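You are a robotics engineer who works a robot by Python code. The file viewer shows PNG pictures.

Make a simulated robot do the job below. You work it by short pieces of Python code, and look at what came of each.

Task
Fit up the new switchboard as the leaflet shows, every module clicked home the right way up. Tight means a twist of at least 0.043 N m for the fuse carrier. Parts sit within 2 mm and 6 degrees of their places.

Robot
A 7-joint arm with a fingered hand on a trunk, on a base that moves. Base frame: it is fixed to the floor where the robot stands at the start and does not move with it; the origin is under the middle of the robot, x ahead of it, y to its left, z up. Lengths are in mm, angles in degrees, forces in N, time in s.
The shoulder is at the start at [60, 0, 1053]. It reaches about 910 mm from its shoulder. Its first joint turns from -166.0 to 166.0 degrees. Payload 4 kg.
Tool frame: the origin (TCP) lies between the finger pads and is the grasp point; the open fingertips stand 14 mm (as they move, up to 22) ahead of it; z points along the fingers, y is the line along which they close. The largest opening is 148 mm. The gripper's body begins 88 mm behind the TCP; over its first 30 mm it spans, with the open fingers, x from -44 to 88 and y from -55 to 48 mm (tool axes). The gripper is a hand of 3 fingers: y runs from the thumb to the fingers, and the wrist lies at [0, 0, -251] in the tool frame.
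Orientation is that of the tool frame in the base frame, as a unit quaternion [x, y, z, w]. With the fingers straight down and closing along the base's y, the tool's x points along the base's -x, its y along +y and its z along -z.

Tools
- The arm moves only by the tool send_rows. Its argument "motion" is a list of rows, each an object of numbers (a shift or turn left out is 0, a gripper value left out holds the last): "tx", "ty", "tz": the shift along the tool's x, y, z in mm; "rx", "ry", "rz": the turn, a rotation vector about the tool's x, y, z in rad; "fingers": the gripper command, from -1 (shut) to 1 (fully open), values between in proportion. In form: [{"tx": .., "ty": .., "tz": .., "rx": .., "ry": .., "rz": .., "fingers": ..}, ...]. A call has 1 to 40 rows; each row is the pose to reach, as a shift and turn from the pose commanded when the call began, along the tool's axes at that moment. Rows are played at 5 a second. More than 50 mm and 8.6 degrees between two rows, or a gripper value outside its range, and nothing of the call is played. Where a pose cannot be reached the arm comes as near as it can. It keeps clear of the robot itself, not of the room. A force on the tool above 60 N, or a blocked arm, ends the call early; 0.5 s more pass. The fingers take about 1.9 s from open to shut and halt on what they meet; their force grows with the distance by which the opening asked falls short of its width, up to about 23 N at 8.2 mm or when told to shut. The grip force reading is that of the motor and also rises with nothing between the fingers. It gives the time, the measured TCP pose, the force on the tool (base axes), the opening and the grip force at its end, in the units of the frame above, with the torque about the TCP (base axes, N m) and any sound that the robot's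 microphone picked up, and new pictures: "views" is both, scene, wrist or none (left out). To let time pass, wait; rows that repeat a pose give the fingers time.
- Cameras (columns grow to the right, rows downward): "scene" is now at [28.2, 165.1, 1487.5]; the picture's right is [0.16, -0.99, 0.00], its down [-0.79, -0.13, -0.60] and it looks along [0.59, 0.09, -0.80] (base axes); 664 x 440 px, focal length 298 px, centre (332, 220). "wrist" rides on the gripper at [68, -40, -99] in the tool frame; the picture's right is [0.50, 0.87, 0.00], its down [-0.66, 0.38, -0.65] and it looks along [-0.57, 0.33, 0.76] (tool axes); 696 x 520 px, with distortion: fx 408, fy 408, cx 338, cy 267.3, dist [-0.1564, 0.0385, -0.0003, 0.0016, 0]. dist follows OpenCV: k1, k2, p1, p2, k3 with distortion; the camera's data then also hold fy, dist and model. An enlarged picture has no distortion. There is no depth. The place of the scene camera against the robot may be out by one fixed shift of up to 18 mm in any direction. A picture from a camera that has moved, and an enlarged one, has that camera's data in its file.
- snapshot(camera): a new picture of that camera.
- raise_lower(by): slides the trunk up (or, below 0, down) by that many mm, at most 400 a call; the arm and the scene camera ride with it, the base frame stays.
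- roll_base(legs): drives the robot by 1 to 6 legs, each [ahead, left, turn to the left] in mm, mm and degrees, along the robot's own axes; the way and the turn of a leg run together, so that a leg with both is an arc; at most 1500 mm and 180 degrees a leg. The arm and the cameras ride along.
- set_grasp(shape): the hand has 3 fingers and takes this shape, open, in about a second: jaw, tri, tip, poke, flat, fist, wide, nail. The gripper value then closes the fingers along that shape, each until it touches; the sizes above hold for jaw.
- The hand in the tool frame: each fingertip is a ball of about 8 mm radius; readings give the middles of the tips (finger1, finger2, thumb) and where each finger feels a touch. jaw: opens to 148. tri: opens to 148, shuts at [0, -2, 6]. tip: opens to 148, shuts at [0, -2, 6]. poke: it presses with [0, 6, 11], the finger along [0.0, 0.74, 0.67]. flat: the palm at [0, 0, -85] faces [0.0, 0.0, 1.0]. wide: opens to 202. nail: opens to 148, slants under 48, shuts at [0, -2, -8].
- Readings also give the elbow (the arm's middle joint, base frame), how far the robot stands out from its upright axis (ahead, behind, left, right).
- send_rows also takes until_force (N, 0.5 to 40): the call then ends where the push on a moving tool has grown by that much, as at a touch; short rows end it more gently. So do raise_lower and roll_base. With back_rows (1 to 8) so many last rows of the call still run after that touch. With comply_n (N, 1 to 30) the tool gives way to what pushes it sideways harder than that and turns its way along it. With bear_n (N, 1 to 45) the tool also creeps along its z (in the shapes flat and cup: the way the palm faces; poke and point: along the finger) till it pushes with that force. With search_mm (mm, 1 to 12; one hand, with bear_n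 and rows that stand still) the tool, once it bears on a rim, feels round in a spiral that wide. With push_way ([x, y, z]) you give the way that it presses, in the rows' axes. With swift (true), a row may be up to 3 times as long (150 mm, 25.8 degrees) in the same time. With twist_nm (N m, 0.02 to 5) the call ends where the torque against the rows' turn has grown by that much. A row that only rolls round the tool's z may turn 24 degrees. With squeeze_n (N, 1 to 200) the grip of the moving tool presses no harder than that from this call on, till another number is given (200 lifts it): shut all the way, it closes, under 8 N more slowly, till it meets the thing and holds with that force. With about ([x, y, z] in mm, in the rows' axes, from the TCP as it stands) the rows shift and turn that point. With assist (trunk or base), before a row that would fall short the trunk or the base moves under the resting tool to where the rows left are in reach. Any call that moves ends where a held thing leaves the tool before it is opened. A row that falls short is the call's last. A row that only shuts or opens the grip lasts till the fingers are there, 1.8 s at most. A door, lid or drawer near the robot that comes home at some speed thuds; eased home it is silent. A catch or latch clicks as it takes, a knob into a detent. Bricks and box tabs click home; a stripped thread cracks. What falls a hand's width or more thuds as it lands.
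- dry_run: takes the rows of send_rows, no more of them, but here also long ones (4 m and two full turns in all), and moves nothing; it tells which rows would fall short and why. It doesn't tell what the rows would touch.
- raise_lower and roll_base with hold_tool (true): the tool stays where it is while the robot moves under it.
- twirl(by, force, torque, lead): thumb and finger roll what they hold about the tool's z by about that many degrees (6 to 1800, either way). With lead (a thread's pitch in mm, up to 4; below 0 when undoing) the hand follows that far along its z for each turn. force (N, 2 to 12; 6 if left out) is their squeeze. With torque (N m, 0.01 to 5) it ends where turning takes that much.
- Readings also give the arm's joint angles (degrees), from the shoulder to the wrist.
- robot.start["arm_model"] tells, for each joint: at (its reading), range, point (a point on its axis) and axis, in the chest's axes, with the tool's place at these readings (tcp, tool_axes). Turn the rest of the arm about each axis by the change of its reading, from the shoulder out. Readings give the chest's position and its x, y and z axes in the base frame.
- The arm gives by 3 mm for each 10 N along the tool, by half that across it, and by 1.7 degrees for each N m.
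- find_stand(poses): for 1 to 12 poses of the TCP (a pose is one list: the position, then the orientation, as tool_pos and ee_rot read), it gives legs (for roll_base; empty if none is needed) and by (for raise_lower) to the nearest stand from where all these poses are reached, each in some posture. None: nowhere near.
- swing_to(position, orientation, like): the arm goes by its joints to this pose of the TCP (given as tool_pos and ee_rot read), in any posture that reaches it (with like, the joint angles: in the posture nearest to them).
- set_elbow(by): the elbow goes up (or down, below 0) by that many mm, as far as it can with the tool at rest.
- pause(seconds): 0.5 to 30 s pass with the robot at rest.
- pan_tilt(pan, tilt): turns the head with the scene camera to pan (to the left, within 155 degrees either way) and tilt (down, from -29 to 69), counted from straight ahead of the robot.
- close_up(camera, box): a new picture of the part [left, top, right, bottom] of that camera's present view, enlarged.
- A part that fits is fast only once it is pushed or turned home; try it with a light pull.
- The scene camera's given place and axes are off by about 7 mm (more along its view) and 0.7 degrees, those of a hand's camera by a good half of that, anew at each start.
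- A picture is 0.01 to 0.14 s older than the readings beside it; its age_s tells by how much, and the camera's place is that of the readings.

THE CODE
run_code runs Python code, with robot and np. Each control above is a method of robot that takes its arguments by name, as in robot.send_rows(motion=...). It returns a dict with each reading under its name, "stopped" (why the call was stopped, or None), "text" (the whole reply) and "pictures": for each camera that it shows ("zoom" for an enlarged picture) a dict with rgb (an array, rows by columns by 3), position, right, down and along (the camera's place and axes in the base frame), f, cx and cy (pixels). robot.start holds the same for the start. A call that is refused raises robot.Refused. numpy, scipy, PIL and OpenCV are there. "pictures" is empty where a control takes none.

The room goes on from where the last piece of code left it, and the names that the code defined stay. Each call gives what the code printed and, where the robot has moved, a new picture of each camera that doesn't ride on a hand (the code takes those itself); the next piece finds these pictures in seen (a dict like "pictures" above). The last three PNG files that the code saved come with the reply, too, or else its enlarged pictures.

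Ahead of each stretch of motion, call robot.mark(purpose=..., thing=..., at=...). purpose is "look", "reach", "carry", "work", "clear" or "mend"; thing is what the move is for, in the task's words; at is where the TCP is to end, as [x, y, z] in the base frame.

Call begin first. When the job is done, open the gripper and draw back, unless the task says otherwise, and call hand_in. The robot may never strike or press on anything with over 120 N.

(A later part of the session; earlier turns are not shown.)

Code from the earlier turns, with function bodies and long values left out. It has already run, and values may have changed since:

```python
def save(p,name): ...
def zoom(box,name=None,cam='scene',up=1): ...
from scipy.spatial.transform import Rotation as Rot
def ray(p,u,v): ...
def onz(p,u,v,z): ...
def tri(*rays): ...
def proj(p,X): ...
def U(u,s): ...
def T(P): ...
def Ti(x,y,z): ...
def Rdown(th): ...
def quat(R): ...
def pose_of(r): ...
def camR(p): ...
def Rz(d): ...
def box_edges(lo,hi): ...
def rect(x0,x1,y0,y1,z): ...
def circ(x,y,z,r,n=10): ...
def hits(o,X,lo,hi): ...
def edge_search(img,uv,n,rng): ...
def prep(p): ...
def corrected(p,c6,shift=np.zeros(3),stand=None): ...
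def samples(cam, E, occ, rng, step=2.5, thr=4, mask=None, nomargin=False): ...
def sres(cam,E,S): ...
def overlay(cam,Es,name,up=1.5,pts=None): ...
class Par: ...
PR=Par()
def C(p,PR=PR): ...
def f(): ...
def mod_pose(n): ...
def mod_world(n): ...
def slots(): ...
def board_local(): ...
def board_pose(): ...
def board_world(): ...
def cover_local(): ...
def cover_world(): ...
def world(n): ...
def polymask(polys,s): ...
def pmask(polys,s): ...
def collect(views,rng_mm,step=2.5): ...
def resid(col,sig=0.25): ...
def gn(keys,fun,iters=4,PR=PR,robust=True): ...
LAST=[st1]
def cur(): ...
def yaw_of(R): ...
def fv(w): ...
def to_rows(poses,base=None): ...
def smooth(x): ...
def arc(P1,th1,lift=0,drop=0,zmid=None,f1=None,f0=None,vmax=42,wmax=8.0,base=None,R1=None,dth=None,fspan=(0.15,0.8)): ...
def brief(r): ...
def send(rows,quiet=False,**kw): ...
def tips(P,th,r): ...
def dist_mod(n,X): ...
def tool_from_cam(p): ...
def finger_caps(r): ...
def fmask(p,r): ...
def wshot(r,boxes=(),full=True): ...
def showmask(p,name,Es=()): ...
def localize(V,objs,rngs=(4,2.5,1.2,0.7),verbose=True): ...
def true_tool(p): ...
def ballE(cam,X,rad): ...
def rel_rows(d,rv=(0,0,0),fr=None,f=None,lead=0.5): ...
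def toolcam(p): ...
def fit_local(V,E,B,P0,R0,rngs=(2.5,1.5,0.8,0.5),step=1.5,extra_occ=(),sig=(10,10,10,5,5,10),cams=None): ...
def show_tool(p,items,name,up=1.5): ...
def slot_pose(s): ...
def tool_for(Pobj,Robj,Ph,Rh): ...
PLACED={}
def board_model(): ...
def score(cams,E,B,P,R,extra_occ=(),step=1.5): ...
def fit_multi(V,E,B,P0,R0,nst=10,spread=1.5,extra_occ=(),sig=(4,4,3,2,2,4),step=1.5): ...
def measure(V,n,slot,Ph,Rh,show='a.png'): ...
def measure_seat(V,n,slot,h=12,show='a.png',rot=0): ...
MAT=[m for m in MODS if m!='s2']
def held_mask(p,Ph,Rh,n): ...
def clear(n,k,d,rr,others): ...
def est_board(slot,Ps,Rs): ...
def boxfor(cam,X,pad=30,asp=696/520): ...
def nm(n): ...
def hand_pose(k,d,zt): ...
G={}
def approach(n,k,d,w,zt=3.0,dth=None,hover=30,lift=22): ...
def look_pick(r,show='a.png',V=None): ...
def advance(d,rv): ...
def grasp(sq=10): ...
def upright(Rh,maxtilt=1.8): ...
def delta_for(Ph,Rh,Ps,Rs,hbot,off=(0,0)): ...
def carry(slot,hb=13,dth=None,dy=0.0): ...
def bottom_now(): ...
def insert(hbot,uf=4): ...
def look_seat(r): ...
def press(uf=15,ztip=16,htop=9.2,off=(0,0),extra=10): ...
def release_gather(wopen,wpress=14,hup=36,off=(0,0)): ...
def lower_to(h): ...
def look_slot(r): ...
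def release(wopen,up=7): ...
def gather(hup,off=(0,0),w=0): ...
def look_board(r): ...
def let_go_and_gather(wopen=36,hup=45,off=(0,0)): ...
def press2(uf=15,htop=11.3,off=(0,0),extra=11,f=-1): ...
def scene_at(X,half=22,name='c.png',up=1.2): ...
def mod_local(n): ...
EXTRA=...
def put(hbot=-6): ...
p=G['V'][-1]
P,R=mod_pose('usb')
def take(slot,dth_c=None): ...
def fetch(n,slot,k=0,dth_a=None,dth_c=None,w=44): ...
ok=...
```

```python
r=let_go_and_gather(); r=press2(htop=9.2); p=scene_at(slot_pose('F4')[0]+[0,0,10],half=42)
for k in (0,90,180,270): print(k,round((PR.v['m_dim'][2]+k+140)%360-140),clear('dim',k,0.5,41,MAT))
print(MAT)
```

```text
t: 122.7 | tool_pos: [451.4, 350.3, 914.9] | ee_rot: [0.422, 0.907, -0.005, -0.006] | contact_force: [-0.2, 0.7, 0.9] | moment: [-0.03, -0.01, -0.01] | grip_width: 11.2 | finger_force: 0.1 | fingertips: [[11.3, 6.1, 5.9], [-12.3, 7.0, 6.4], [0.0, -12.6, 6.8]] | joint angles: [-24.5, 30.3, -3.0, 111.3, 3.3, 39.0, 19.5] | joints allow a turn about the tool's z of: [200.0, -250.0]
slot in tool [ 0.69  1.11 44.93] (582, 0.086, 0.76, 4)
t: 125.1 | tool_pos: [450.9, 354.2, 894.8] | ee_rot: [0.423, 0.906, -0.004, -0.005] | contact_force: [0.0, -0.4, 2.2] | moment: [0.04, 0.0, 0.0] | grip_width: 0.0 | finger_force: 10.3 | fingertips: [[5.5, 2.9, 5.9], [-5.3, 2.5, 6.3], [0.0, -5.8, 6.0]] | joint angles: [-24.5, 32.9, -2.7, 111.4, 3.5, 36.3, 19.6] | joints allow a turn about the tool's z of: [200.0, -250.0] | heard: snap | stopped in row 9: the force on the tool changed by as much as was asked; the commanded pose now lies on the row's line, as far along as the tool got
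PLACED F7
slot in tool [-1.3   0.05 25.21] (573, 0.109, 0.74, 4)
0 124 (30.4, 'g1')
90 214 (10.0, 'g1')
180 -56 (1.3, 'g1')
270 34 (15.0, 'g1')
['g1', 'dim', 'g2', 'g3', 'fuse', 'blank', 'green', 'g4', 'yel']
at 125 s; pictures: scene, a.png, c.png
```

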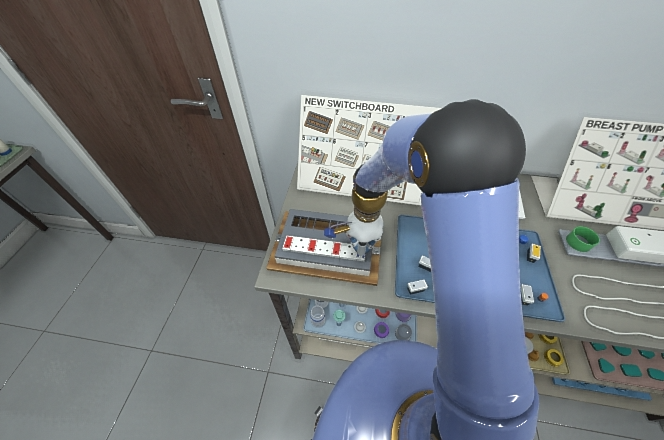

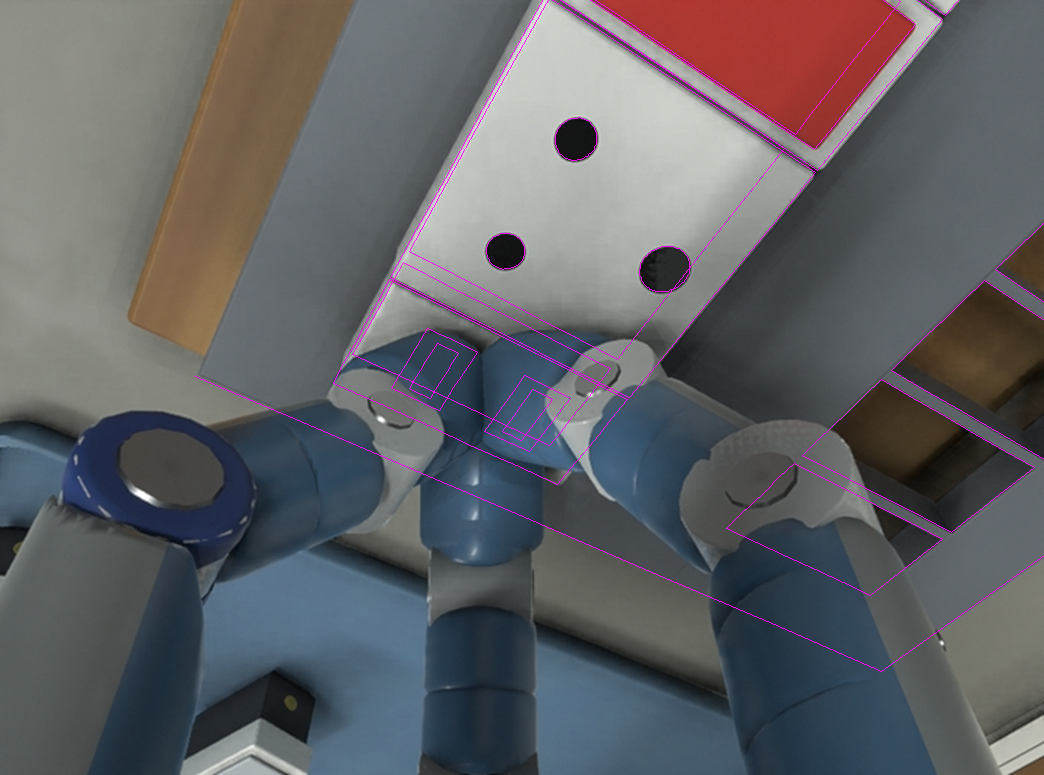

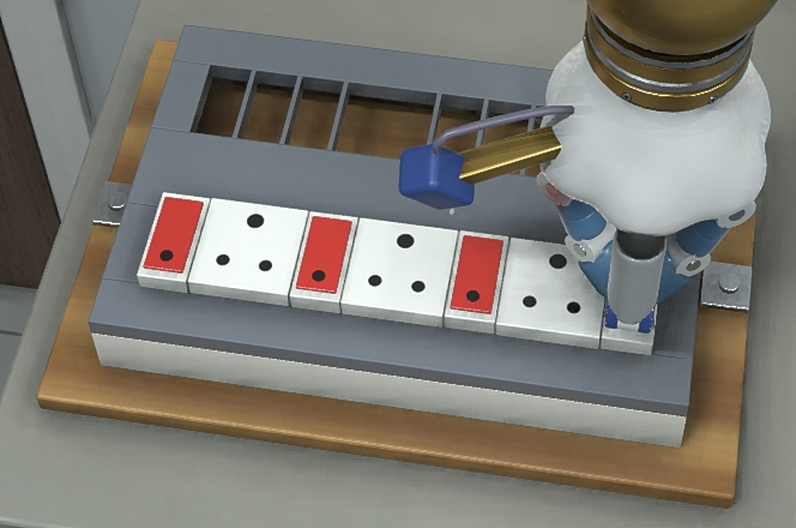

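```python
V=approach('dim',0,0.5,66)
if G['score']>0.55:
    r=grasp()
    if r['finger_force']>5 and 'touch' in r and G['q'][2]>0.5: r=carry('B4',hb=8,dy=1.0)
```

```text
t: 128.5 | tool_pos: [750.4, 138.7, 886.4] | ee_rot: [-0.296, 0.955, 0.001, -0.004] | contact_force: [0.2, 0.7, 0.0] | moment: [-0.01, 0.0, 0.01] | grip_width: 65.7 | finger_force: 0.1 | fingertips: [[35.1, 20.3, 5.6], [-34.9, 19.5, 6.0], [0.7, -41.3, 6.3]] | joint angles: [30.5, 46.2, 13.1, 88.1, -12.8, 47.6, -96.7] | joints allow a turn about the tool's z of: [320.0, -100.0]
loc [-0.71 -0.06 -0.39 -0.    0.05 -0.02] 752 0.082 score 0.81 module moved [-0.1   0.21 -0.13] -> move [-0.79  0.89 28.78] [ 0.1  -0.52 -0.09]
t: 131.2 | tool_pos: [750.3, 139.9, 856.8] | ee_rot: [-0.295, 0.955, 0.0, 0.002] | contact_force: [0.1, 0.0, 0.3] | moment: [-0.01, -0.01, 0.0] | grip_width: 44.4 | finger_force: 10.0 | fingertips: [[28.5, 15.6, 4.9], [-28.1, 15.1, 6.0], [-0.7, -25.5, 4.7]] | touch: [[22.5, 15.0, 6.0], [-22.0, 15.5, 6.2], [-0.1, -21.0, 5.5]] | joint angles: [29.8, 49.1, 12.3, 88.8, -13.7, 43.4, -95.8] | joints allow a turn about the tool's z of: [320.0, -100.0]
in hand [-0.44  1.3   1.56] [0.28 0.33 0.38] (360, 0.073, 0.77, 8)
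t: 135.1 | tool_pos: [433.9, 498.1, 907.2] | ee_rot: [0.416, 0.909, 0.0, -0.001] | contact_force: [0.6, 0.2, -1.0] | moment: [-0.02, 0.01, 0.01] | grip_width: 45.1 | finger_force: 10.1 | fingertips: [[28.5, 15.6, 4.9], [-27.6, 15.2, 5.0], [-0.7, -25.5, 4.7]] | touch: [[22.7, 14.9, 4.7], [-22.3, 15.5, 5.2], [0.0, -20.3, 4.9]] | joint angles: [-32.1, 48.3, -1.8, 78.2, 1.7, 53.6, 29.3] | joints allow a turn about the tool's z of: [170.0, -230.0]
held [-0.4   1.78  1.3 ] (358, 0.067, 0.75, 8) | board (973, 0.089, 0.77, 4) | bottom in slot [ 1.24 -1.16  6.59] top [ 1.12 -0.92 35.44] tilt,yaw [-0.47 -0.25 -0.14] | tool at [434.96 499.49 906.78] read [434.96 500.25 907.44]
at 135 s; pictures: scene, b.png, a.png
```

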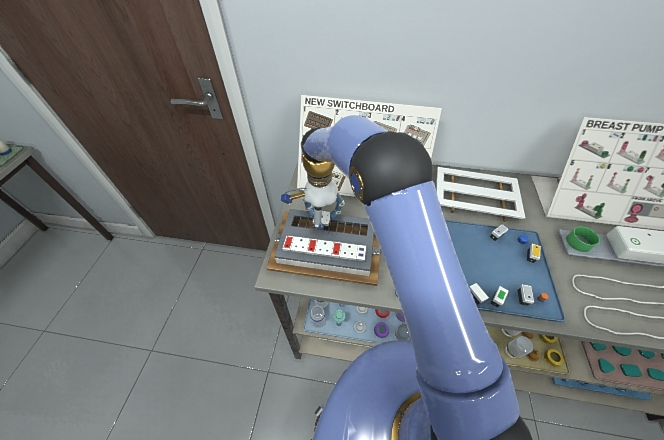

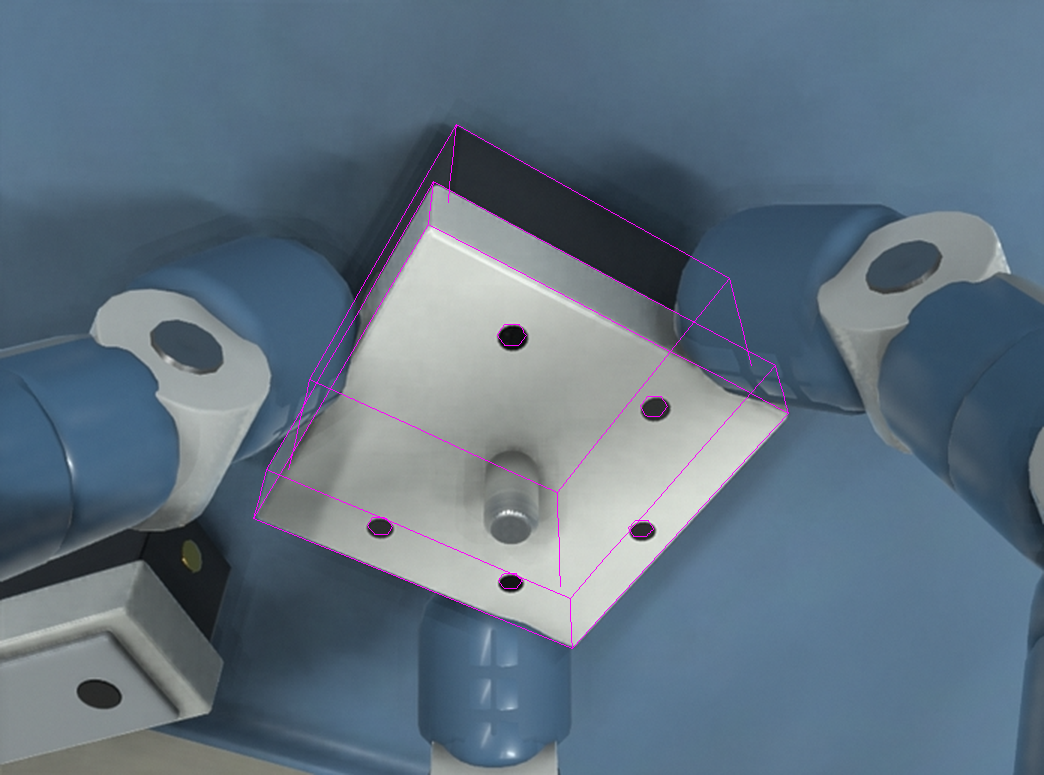

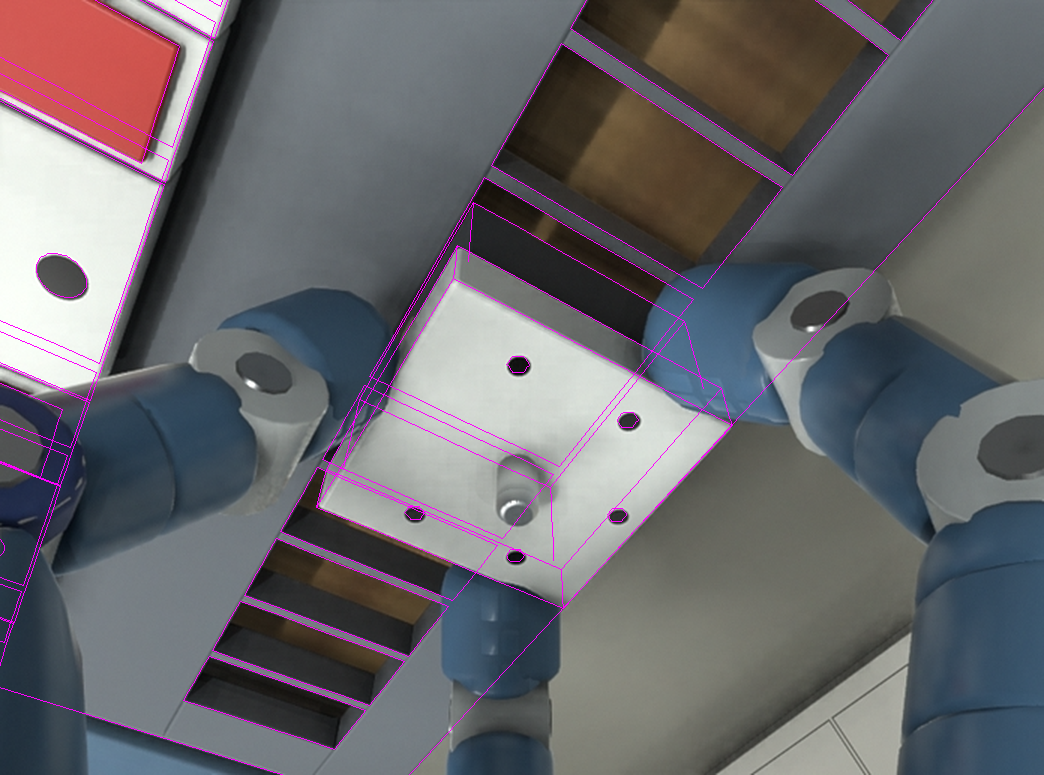

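```python
p=G['V'][-1]; cam=toolcam(p); Ph,Rh=G['Ph'],G['Rh']
def on_axis(cam,u,v,P,R):
    o,d=ray(cam,u,v); X,e=tri((o,d),(P,R[:,2])); return (R.T@(X-P)),e
print('spindle top',on_axis(cam,U(517,1.5),U(512,1.5),Ph,Rh),'width',(540-497)/1.5/cam['f']*((Ph-cam['position'])@cam['along']-4))
r=insert(-12)
if bottom_now()[2]<-6:
    r=release_gather(56,wpress=20,hup=38)
```

```text
spindle top (array([-0.01,  0.02,  9.84]), [0.02819887212537292, 0.028198872125376823]) width 6.144738042605347
t: 136.7 | tool_pos: [433.0, 499.5, 888.1] | ee_rot: [0.416, 0.909, 0.003, 0.0] | contact_force: [0.1, -0.5, 0.5] | moment: [-0.01, 0.0, 0.03] | grip_width: 45.1 | finger_force: 10.1 | fingertips: [[27.5, 15.4, 4.8], [-27.6, 15.2, 5.0], [-0.7, -25.5, 4.7]] | touch: [[22.3, 14.9, 5.0], [-23.0, 13.8, 5.3], [-0.4, -20.1, 5.2]] | joint angles: [-32.2, 50.2, -1.8, 78.4, 1.6, 51.1, 29.5] | joints allow a turn about the tool's z of: [170.0, -230.0]
held [-0.52  2.11  1.35] (322, 0.072, 0.69, 6) | board (917, 0.081, 0.77, 5) | bottom in slot [ -0.17   0.85 -11.91] top [-0.32  0.67 16.94] tilt,yaw [ 0.34 -0.29 -0.  ] | tool at [434.91 501.49 888.31] read [434.2  502.48 889.32]
t: 139.4 | tool_pos: [433.6, 501.6, 908.4] | ee_rot: [0.416, 0.909, 0.004, 0.001] | contact_force: [0.0, -0.1, -0.1] | moment: [0.02, 0.02, 0.03] | grip_width: 23.1 | finger_force: 0.5 | fingertips: [[14.0, 7.4, 5.1], [-14.9, 8.2, 4.3], [0.5, -17.7, 5.5]] | joint angles: [-32.2, 48.4, -1.8, 77.9, 1.6, 53.3, 29.5] | joints allow a turn about the tool's z of: [170.0, -230.0]
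seat dim B4 h 9.25 0.82 top [0.03 0.1  9.23] tilt [-0.13 -0.65  0.24] (232, 0.049) board (975, 0.086, 0.78, 4) slot in tool [-0.98  0.19 37.76]
at 139 s; pictures: scene, a.png
```

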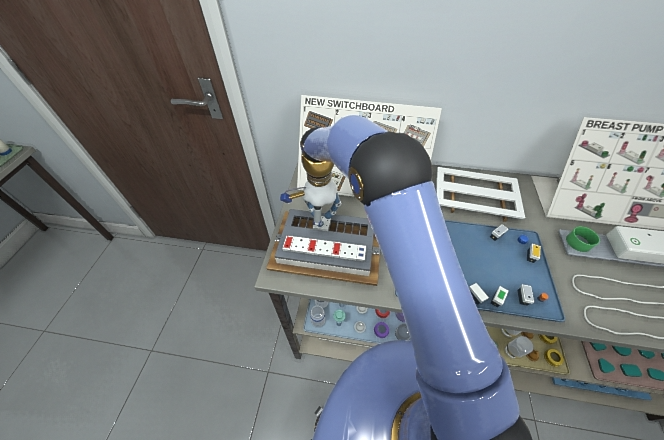

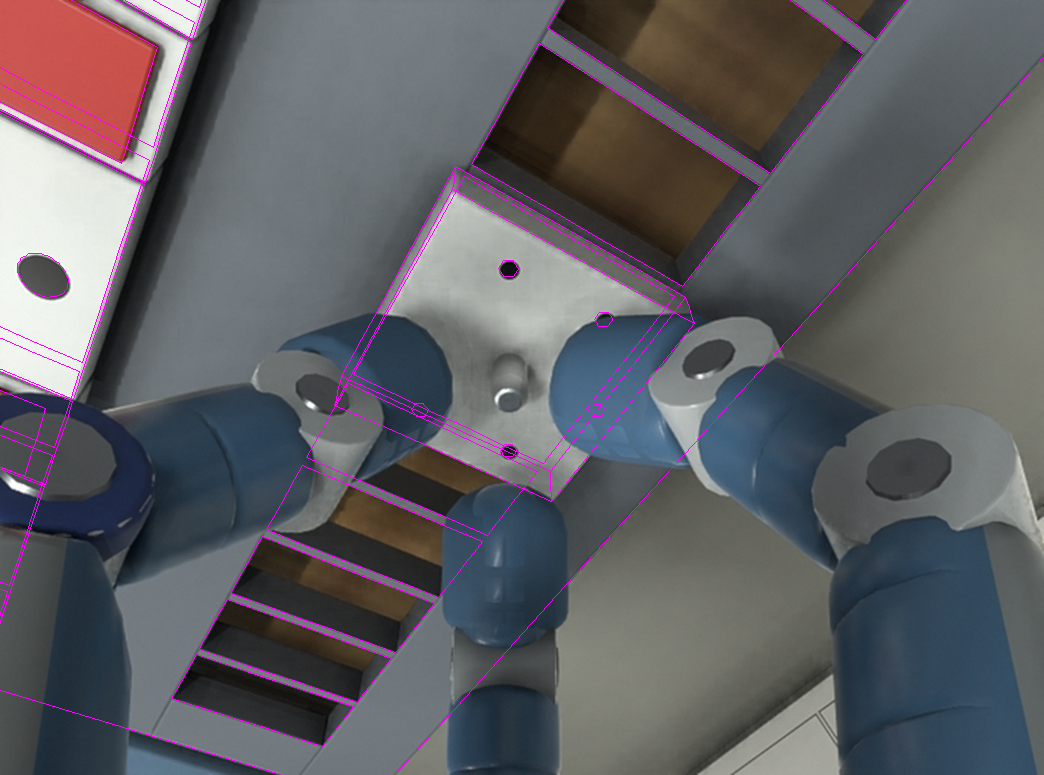

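```python
r=press2(htop=9.2,f=fv(20))
print([(n,clear(n,0,10.5,28,MAT)) for n in MAT])
if 'B4' in PLACED:
    ok=fetch('g3','B1')
    if ok: ok=put()
    print(ok)
```

```text
t: 141.4 | tool_pos: [436.5, 501.7, 894.9] | ee_rot: [0.416, 0.909, 0.004, 0.001] | contact_force: [-1.0, 0.9, 3.9] | moment: [0.01, -0.03, -0.01] | grip_width: 20.7 | finger_force: 0.1 | fingertips: [[16.7, 9.8, 5.9], [-15.7, 8.2, 5.6], [0.4, -17.8, 6.8]] | touch: [-, [-16.1, 6.3, 15.6], [-1.2, -19.7, 16.1]] | joint angles: [-32.0, 49.7, -1.8, 77.9, 1.6, 52.0, 29.3] | joints allow a turn about the tool's z of: [170.0, -230.0] | heard: snap | stopped in row 8: the force on the tool changed by as much as was asked; the commanded pose now lies on the row's line, as far along as the tool got
PLACED B4
slot in tool [-0.05 -1.22 25.19] (977, 0.083, 0.78, 5)
[('g1', (29.5, 'blue')), ('g2', (16.5, 'fuse')), ('g3', (36.2, 'g2')), ('fuse', (18.9, 'g2')), ('blank', (12.2, 'green')), ('green', (15.8, 'blank')), ('g4', (2.4, 'orange')), ('yel', (4.2, 'blue'))]
t: 144.5 | tool_pos: [496.5, 198.2, 887.9] | ee_rot: [0.853, 0.522, -0.002, 0.0] | contact_force: [0.1, 0.0, -0.7] | moment: [0.01, 0.03, 0.05] | grip_width: 43.4 | finger_force: 0.2 | fingertips: [[25.2, 14.8, 5.9], [-25.7, 15.2, 5.6], [0.1, -30.5, 6.4]] | joint angles: [-18.8, 24.3, -17.6, 132.7, 17.2, 25.2, 54.2] | joints allow a turn about the tool's z of: [160.0, -300.0]
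loc [-0.62  0.2  -0.52 -0.06 -0.03  0.08] 618 0.116 score 0.69 module moved [ 0.12 -0.09  0.18] -> move [ 1.88 -1.25 29.37] [-0.15  0.05  0.07]
t: 147.2 | tool_pos: [497.8, 201.1, 858.3] | ee_rot: [0.853, 0.522, -0.002, 0.0] | contact_force: [-0.1, -0.4, -0.1] | moment: [-0.01, 0.02, 0.02] | grip_width: 21.1 | finger_force: 10.0 | fingertips: [[17.4, 8.3, 5.4], [-17.3, 9.5, 5.6], [-0.2, -16.2, 5.3]] | touch: [[10.8, 8.7, 5.4], [-11.5, 9.1, 6.4], [0.2, -11.2, 4.3]] | joint angles: [-16.0, 29.4, -14.1, 132.2, 20.3, 20.5, 51.7] | joints allow a turn about the tool's z of: [160.0, -300.0]
in hand [-0.24 10.88  1.27] [ 0.5  -0.02  1.06] (295, 0.123, 0.67, 7)
t: 151.1 | tool_pos: [377.1, 556.0, 913.5] | ee_rot: [0.413, 0.911, -0.001, 0.001] | contact_force: [0.0, 0.1, -0.8] | moment: [-0.01, 0.03, -0.01] | grip_width: 21.1 | finger_force: 10.0 | fingertips: [[15.1, 9.2, 5.8], [-16.6, 8.6, 4.7], [0.0, -12.6, 4.3]] | touch: [[10.4, 8.5, 4.6], [-10.4, 9.2, 5.9], [0.3, -5.3, 5.2]] | joint angles: [-38.6, 54.8, -0.8, 64.2, 0.6, 61.0, 36.8] | joints allow a turn about the tool's z of: [160.0, -230.0]
held [-1.13 15.19  1.52] (248, 0.116, 0.47, 1) | board (1033, 0.136, 0.64, 5) | bottom in slot [-2.45  3.75 11.92] top [-0.26  4.69 40.68] tilt,yaw [-1.69  4.42  4.51] | tool at [376.93 556.02 912.2 ] read [375.66 556.62 912.93]
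move [ 0.75 -4.48  9.79] [-1.33 -3.7   4.51]
t: 151.9 | tool_pos: [371.8, 554.3, 902.1] | ee_rot: [0.446, 0.895, -0.003, 0.034] | contact_force: [0.5, -0.7, -0.5] | moment: [-0.06, 0.0, -0.03] | grip_width: 21.1 | finger_force: 10.2 | fingertips: [[15.1, 9.2, 5.8], [-16.6, 8.6, 4.7], [0.0, -12.6, 4.3]] | touch: [[10.5, 9.3, 4.7], [-10.9, 8.8, 4.8], [0.1, -5.5, 5.3]] | joint angles: [-41.9, 56.4, -3.7, 63.1, -0.8, 62.1, 43.4] | joints allow a turn about the tool's z of: [150.0, -240.0]
held [-0.46 15.8   2.  ] (359, 0.094, 0.71, 3) | board (965, 0.14, 0.64, 4) | bottom in slot [ 0.97 -0.92  2.28] top [-0.86  0.44 31.04] tilt,yaw [-2.56 -3.72 -4.46] | tool at [372.48 553.81 902.64] read [371.34 553.13 903.06]
CHECK
False
at 152 s; pictures: scene, b.png, a.png
```

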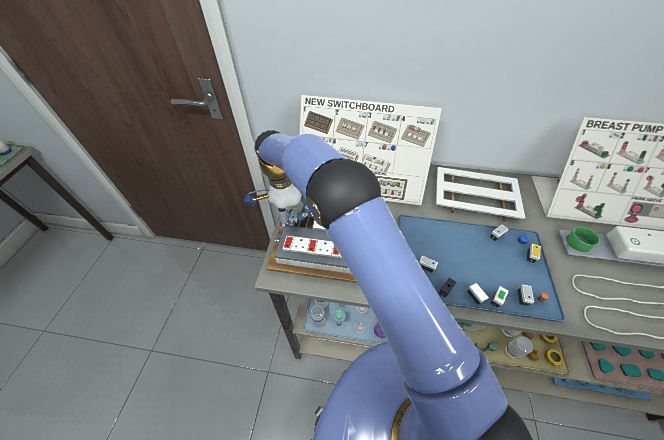

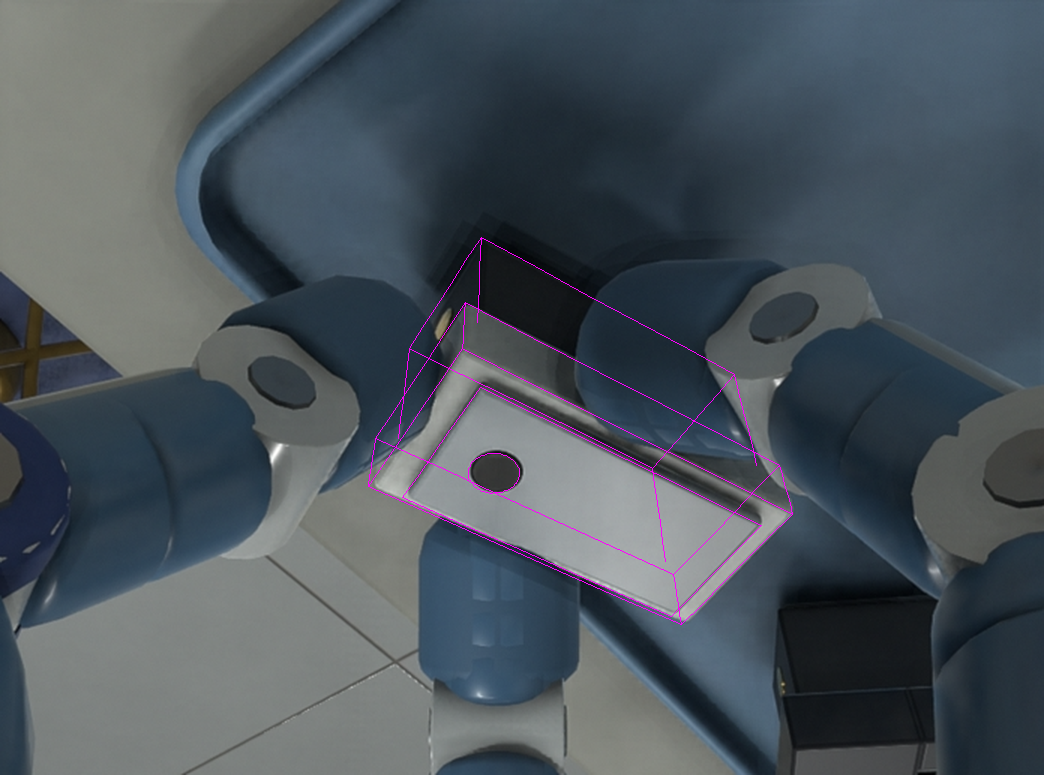

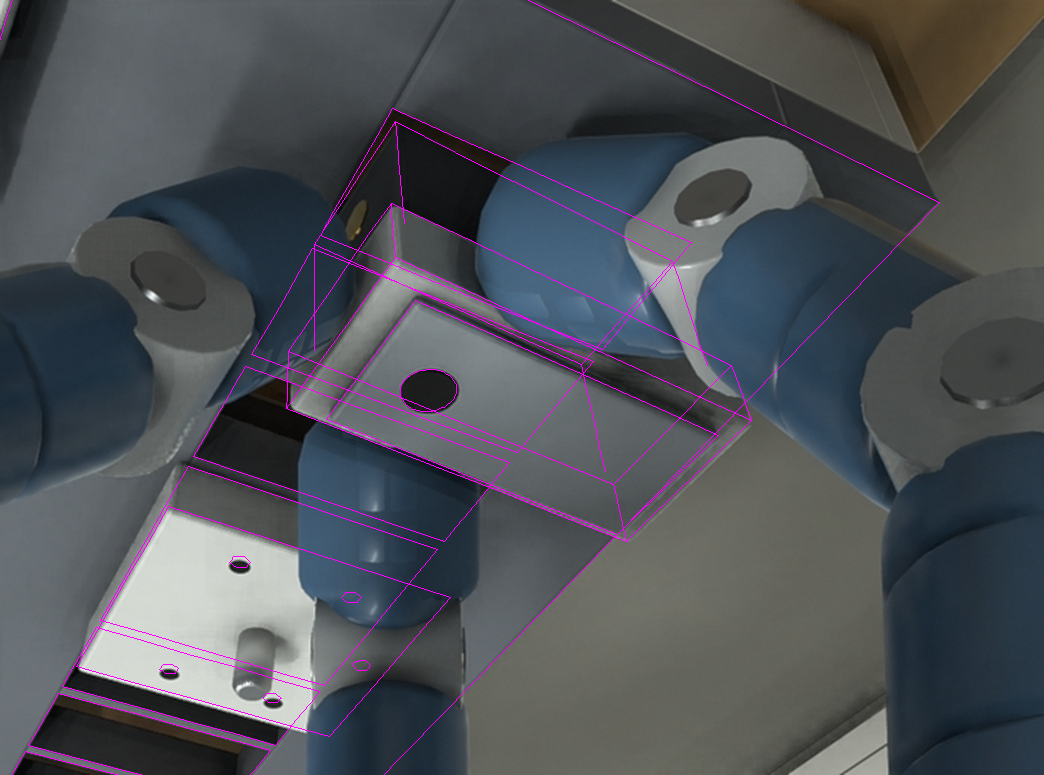

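```python
EXTRA['dim']=lambda:np.concatenate([circ(18*np.sin(a),18*np.cos(a),0.62,1.5,8) for a in np.radians([-120,-60,0,60,120])])
def fit_held(V,n,Ph,Rh):
    E,B=mod_local(n); t=np.array(V[0]['r']['fingertips']); R0=hand_pose(G['k'],0,0)[1]
    Pt=np.array([(t[0,0]+t[1,0])/2,t[2,1]+5.7+22.3,Ph[2]])
    c=[fit_multi(V,E,B,Ph,Rh,nst=8),fit_multi(V,E,B,Pt,R0,nst=12)]
    best=max(c,key=lambda o:o[2][2])
    if best[2][2]<0.62: best=max([best,fit_multi(V,E,B,Pt,R0,nst=40,spread=2.5)],key=lambda o:o[2][2])
    return best
def measure(V,n,slot,Ph,Rh,show='a.png'):
    E,B=mod_local(n); Ph,Rh,q1=fit_held(V,n,Ph,Rh)
    P,R=tool_from_cam(V[0]); Pb,Rb=board_pose(); Eb,Bb=board_model(); x,y,_,_=slots()[slot]; off=np.array([x,y,0])
    Eb=Eb-off; Bb=[(lo-off,hi-off) for lo,hi in Bb]
    Ps,Rs,q2=fit_multi(V,Eb,Bb,R.T@(Pb+Rb@off-P),R.T@Rb,nst=6,spread=1.0,step=3,extra_occ=[(Ph,Rh,lo,hi) for lo,hi in B],sig=(3,3,3,.5,.5,.5))
    bot=Rs.T@(Ph+Rh@np.array([0,0,-PR.v['msh'][7]])-Ps); top=Rs.T@(Ph-Ps)
    rel=Rot.from_matrix(Rs.T@Rh).as_rotvec(degrees=True); G['q1'],G['q2']=q1,q2
    print('held',Ph,q1,'| board',q2,'| bottom in slot',bot,'top',top,'tilt,yaw',rel,'| tool at',(Pb+Rb@off)-Rb@Rs.T@Ps,'read',P)
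    if show: show_tool(V[-1],[(E,Ph,Rh),(Eb,Ps,Rs)],show)
    return Ph,Rh,Ps,Rs
def put(hbot=-6):
    if G['q1'][2]<0.58 or G['q2'][2]<0.6: print('POOR FIT'); return False
    r=lower_to(2.5); b=bottom_now(); rel=Rot.from_matrix(G['Rs'].T@G['Rh']).as_rotvec(degrees=True)
    if np.abs(b[:2]).max()>1.6 or np.abs(rel).max()>3 or b[2]<1 or G['q1'][2]<0.58 or G['q2'][2]<0.6: print('CHECK'); return False
    r=insert(hbot,uf=3)
    return bottom_now()[2]<-3.5
look_slot(LAST[0]); show_tool(G['V'][0],[(board_model()[0]-np.r_[slots()['B1'][:2],0],G['Ps'],G['Rs'])],'b.png')
```

```text
held [-0.45 15.79  1.99] (358, 0.095, 0.71, 3) | board (988, 0.127, 0.66, 1) | bottom in slot [ 0.56 -0.92  2.19] top [-1.3   0.52 30.95] tilt,yaw [-2.72 -3.81 -4.43] | tool at [372.28 554.2  902.58] read [371.34 553.13 903.06]
at 152 s; pictures: a.png, b.png
```

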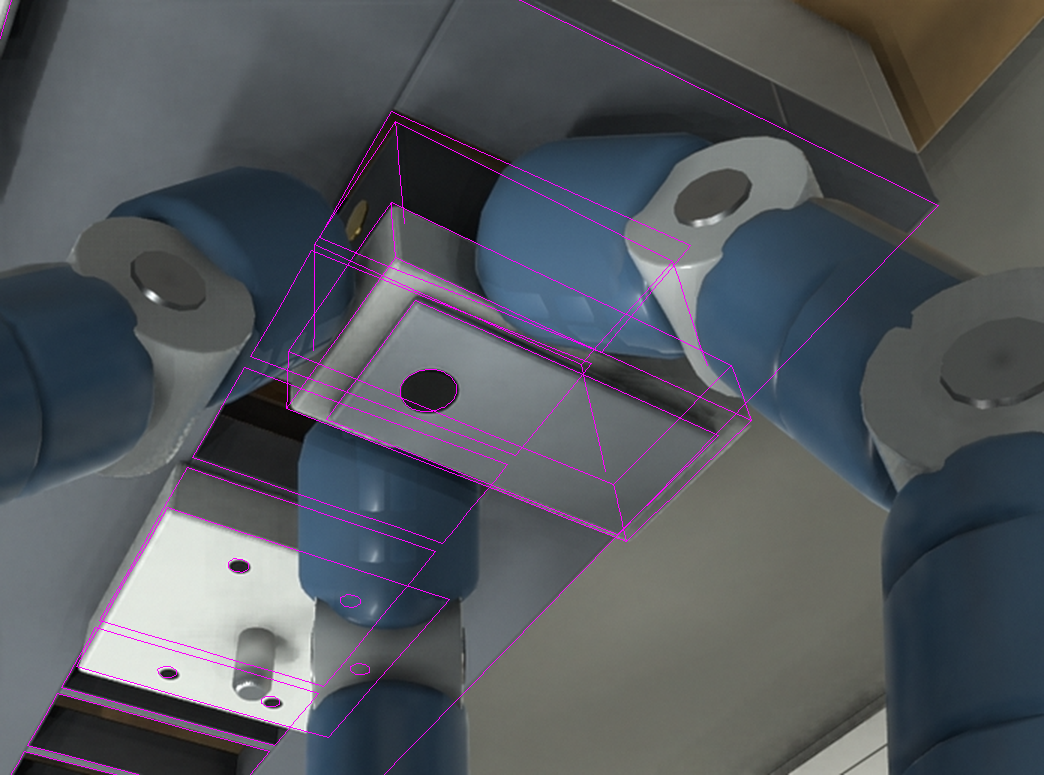

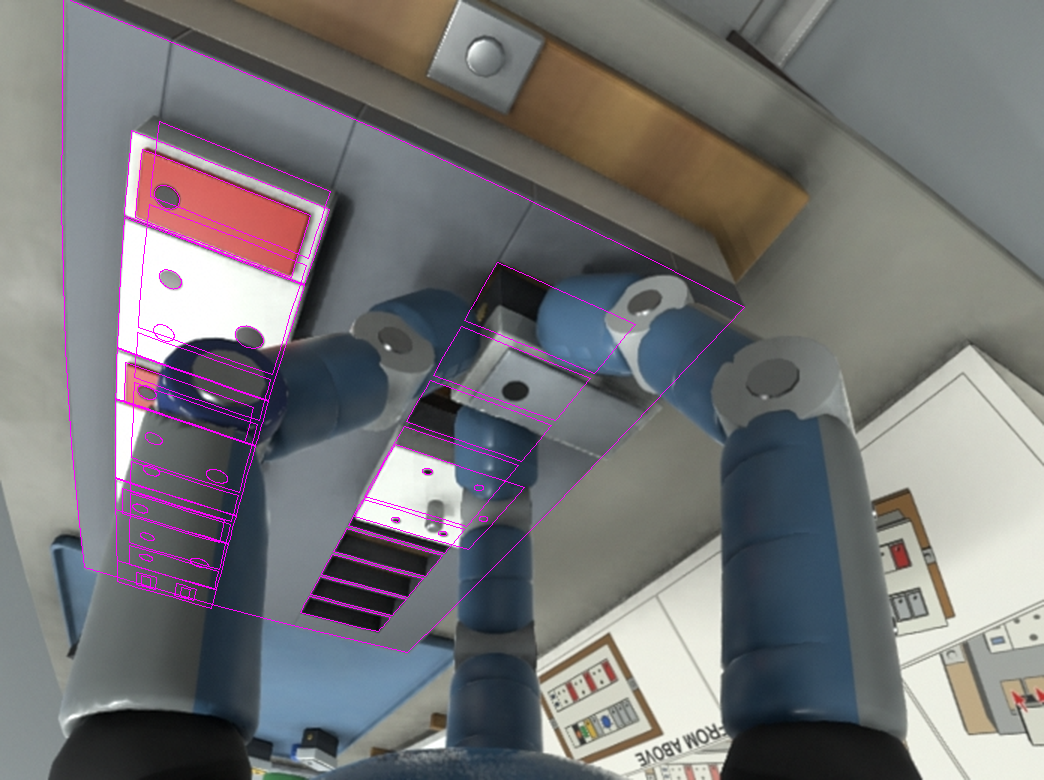

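```python
robot.mark(purpose='mend',thing='grey switch module',at=[float(v) for v in slot_pose('B1')[0]+[0,0,33]])
r=lower_to(2.5); b=bottom_now(); rel=Rot.from_matrix(G['Rs'].T@G['Rh']).as_rotvec(degrees=True)
if np.abs(b[:2]).max()<1.6 and np.abs(rel).max()<3 and G['q1'][2]>0.58:
    robot.mark(purpose='carry',thing='grey switch module',at=[float(v) for v in slot_pose('B1')[0]+[0,0,20]])
    r=insert(-11,uf=3)
```

```text
move [-2.61 -0.09  0.26] [-2.    4.07 -4.18]
t: 152.8 | tool_pos: [372.0, 550.6, 903.0] | ee_rot: [0.414, 0.91, 0.028, 0.011] | contact_force: [-0.7, 0.7, -0.4] | moment: [-0.01, 0.0, 0.0] | grip_width: 21.1 | finger_force: 10.1 | fingertips: [[15.1, 9.2, 5.8], [-16.6, 8.6, 4.7], [0.0, -12.6, 4.3]] | touch: [[10.3, 9.1, 5.4], [-11.6, 8.9, 4.5], [0.0, -5.8, 5.0]] | joint angles: [-40.1, 52.4, -1.9, 71.2, -0.6, 53.6, 38.5] | joints allow a turn about the tool's z of: [160.0, -240.0]
held [ 0.03 15.67  1.38] (343, 0.097, 0.67, 3) | board (1006, 0.134, 0.66, 6) | bottom in slot [1.24 0.23 2.93] top [ 1.21  0.04 31.79] tilt,yaw [ 0.36 -0.05  0.4 ] | tool at [374.7  550.67 902.12] read [374.72 551.54 902.27]
t: 154.3 | tool_pos: [373.8, 550.3, 893.5] | ee_rot: [0.417, 0.909, 0.018, 0.009] | contact_force: [1.1, 1.5, -0.7] | moment: [-0.02, -0.02, -0.02] | grip_width: 22.0 | finger_force: 9.9 | fingertips: [[17.2, 7.7, 5.3], [-16.5, 8.1, 4.9], [0.0, -12.6, 4.3]] | touch: [[11.1, 8.3, 4.5], [-10.9, 8.2, 4.8], [-0.5, -7.1, 4.1]] | joint angles: [-39.8, 54.2, -1.7, 69.2, -0.2, 54.9, 38.6] | joints allow a turn about the tool's z of: [160.0, -240.0] | stopped in row 4: the force on the tool changed by as much as was asked; the commanded pose now lies on the row's line, as far along as the tool got
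held [ 1.14 14.95 -0.53] (393, 0.118, 0.69, 9) | board (904, 0.127, 0.66, 5) | bottom in slot [-1.88  1.01 -4.4 ] top [-1.13  0.17 24.43] tilt,yaw [1.67 1.48 1.18] | tool at [374.52 552.34 893.33] read [373.95 553.17 892.53]
at 154 s; pictures: scene, a.png
```

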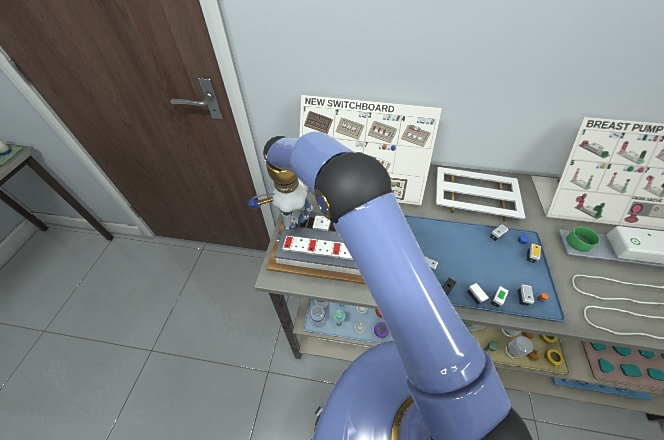

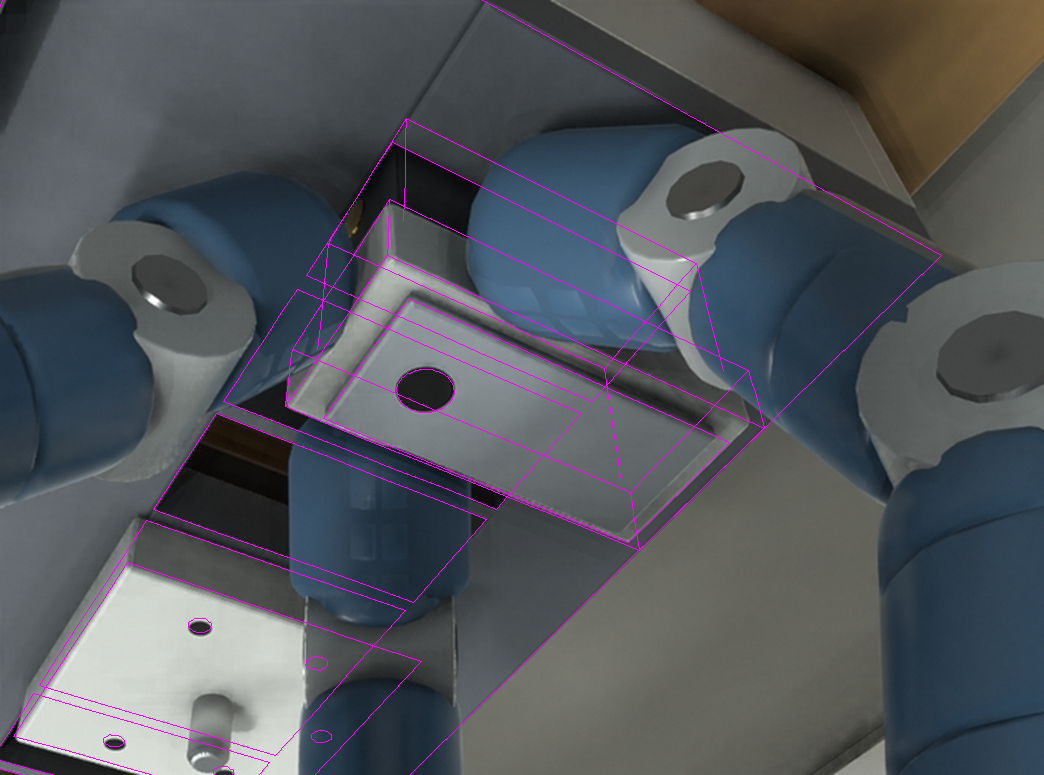

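```python
r=let_go_and_gather(); p=scene_at(slot_pose(G['slot'])[0]+[0,0,20])
```

```text
t: 157.0 | tool_pos: [385.3, 561.0, 915.6] | ee_rot: [0.417, 0.909, 0.0, -0.003] | contact_force: [-0.5, -0.3, -0.1] | moment: [-0.01, 0.01, 0.0] | grip_width: 12.4 | finger_force: 0.1 | fingertips: [[10.8, 6.1, 5.6], [-12.7, 7.1, 6.1], [0.1, -13.9, 5.9]] | joint angles: [-37.6, 56.0, -0.6, 61.3, 1.0, 62.7, 36.5] | joints allow a turn about the tool's z of: [150.0, -230.0]
slot in tool [-0.46  0.79 45.27] (983, 0.133, 0.67, 5)
at 157 s; pictures: scene, a.png, c.png
```

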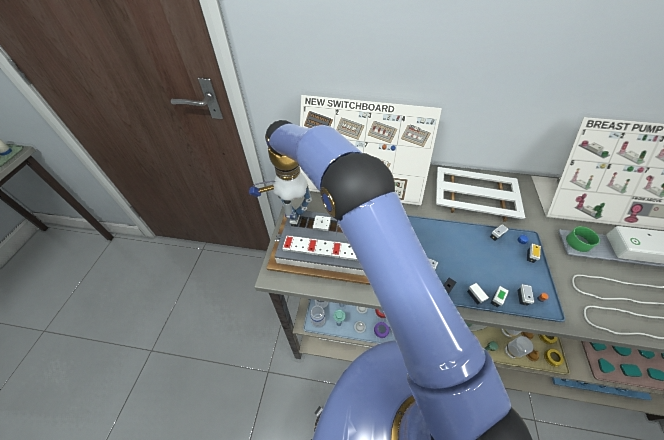

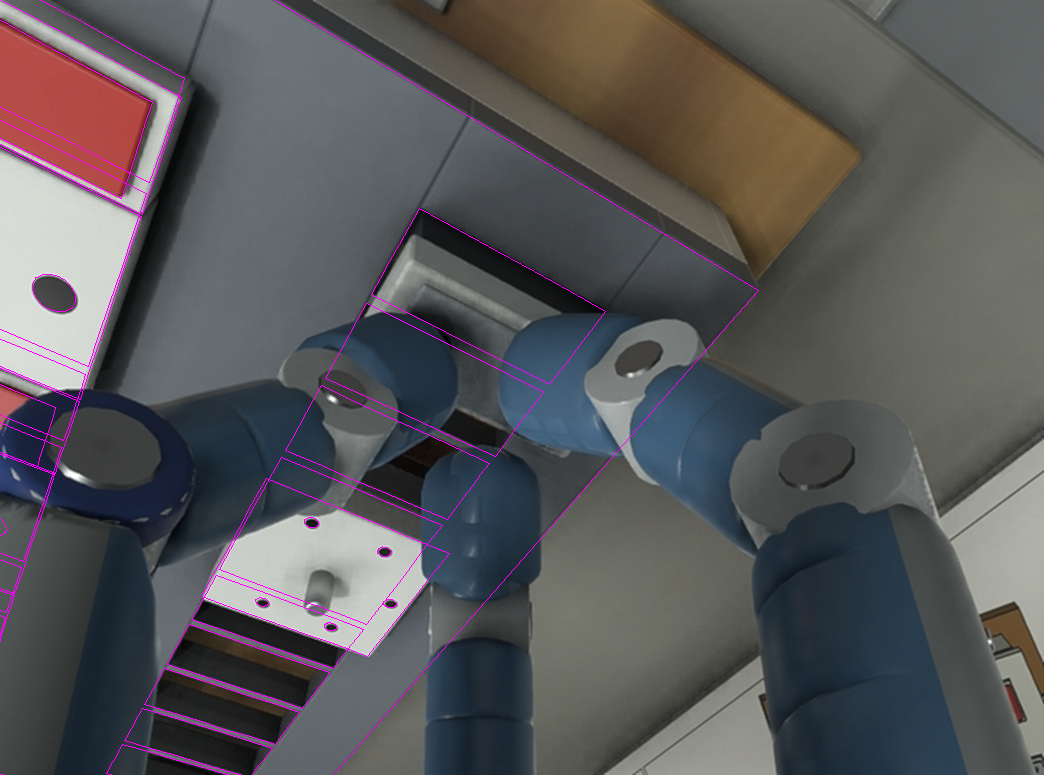

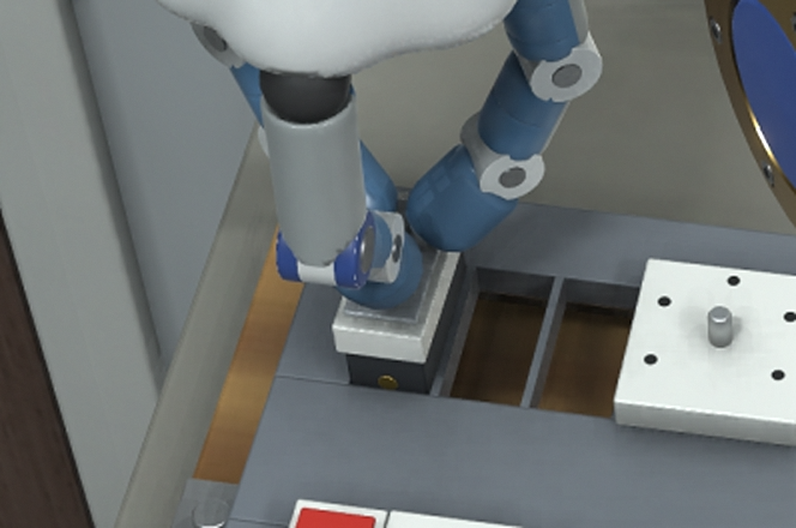

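```python
r=press2()
def take(slot,dth_c=None):
    r=grasp()
    if not(r['finger_force']>5 and 'touch' in r and G['q'][2]>0.5): print('GRASP?'); return False
    r=carry(slot,hb=14,dy=1.5,dth=dth_c); return r['finger_force']>3
def fetch(n,slot,k=0,dth_a=None,dth_c=None,w=44):
    V=approach(n,k,9.0,w,zt=3.5,dth=dth_a)
    if G['score']<0.5: print('LOW SCORE'); return False
    return take(slot,dth_c)
if 'B1' in PLACED: ok=fetch('g2','B2')
```

```text
t: 159.6 | tool_pos: [383.8, 562.2, 896.7] | ee_rot: [0.417, 0.909, 0.001, -0.004] | contact_force: [0.1, -0.3, 3.5] | moment: [0.04, 0.05, 0.03] | grip_width: 0.0 | finger_force: 10.1 | fingertips: [[4.6, 4.1, 6.6], [-6.6, 4.1, 6.3], [0.2, -5.3, 6.3]] | joint angles: [-37.5, 57.6, -0.5, 61.6, 1.0, 60.5, 36.3] | joints allow a turn about the tool's z of: [160.0, -230.0] | heard: snap | stopped in row 9: the force on the tool changed by as much as was asked; the commanded pose now lies on the row's line, as far along as the tool got
PLACED B1
slot in tool [-1.22 -0.63 27.42] (863, 0.149, 0.64, 4)
t: 163.0 | tool_pos: [586.0, 211.2, 888.2] | ee_rot: [-0.172, 0.985, 0.0, -0.002] | contact_force: [0.7, 0.4, 0.3] | moment: [-0.01, 0.04, 0.0] | grip_width: 44.5 | finger_force: 0.1 | fingertips: [[26.8, 14.7, 5.8], [-26.5, 14.7, 5.5], [0.1, -30.7, 6.0]] | joint angles: [14.7, 31.8, 12.5, 116.4, -11.9, 33.3, -63.6] | joints allow a turn about the tool's z of: [300.0, -150.0]
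loc [ 0.42  0.15 -0.35 -0.01  0.01  0.03] 391 0.067 score 0.8 module moved [-0.19  0.11  0.16] -> move [-0.28  0.79 30.79] [-0.08 -0.37 -0.19]
t: 165.7 | tool_pos: [586.1, 212.3, 858.9] | ee_rot: [-0.176, 0.984, -0.001, -0.001] | contact_force: [-0.2, -0.9, -0.1] | moment: [-0.02, -0.02, -0.02] | grip_width: 24.4 | finger_force: 9.9 | fingertips: [[17.2, 8.7, 5.0], [-15.7, 9.2, 5.0], [-0.1, -16.9, 4.6]] | touch: [[11.6, 8.7, 5.2], [-10.0, 9.4, 4.5], [0.1, -12.4, 5.3]] | joint angles: [13.5, 36.1, 11.1, 116.3, -13.5, 29.1, -62.6] | joints allow a turn about the tool's z of: [300.0, -150.0]
in hand [0.09 9.93 1.72] [ 0.78 -0.38  0.05] (264, 0.07, 0.76, 7)
t: 169.1 | tool_pos: [389.5, 536.9, 915.1] | ee_rot: [0.421, 0.907, -0.001, 0.003] | contact_force: [0.0, 0.5, -0.9] | moment: [-0.02, 0.04, 0.0] | grip_width: 24.4 | finger_force: 9.9 | fingertips: [[16.3, 9.8, 5.2], [-16.3, 8.4, 5.1], [-0.2, -16.8, 3.3]] | touch: [[11.0, 10.0, 4.7], [-11.2, 8.8, 5.8], [-0.6, -10.9, 5.0]] | joint angles: [-36.4, 51.8, 0.4, 69.8, -0.8, 58.5, 37.0] | joints allow a turn about the tool's z of: [160.0, -240.0]
held [-0.46 10.83  1.73] (399, 0.096, 0.7, 5) | board (1306, 0.119, 0.68, 5) | bottom in slot [-0.26 -2.61 13.67] top [-0.64 -1.81 42.51] tilt,yaw [-1.59 -0.78 -1.27] | tool at [389.87 537.43 914.23] read [388.6  537.82 914.45]
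at 169 s; pictures: scene, b.png, a.png
```

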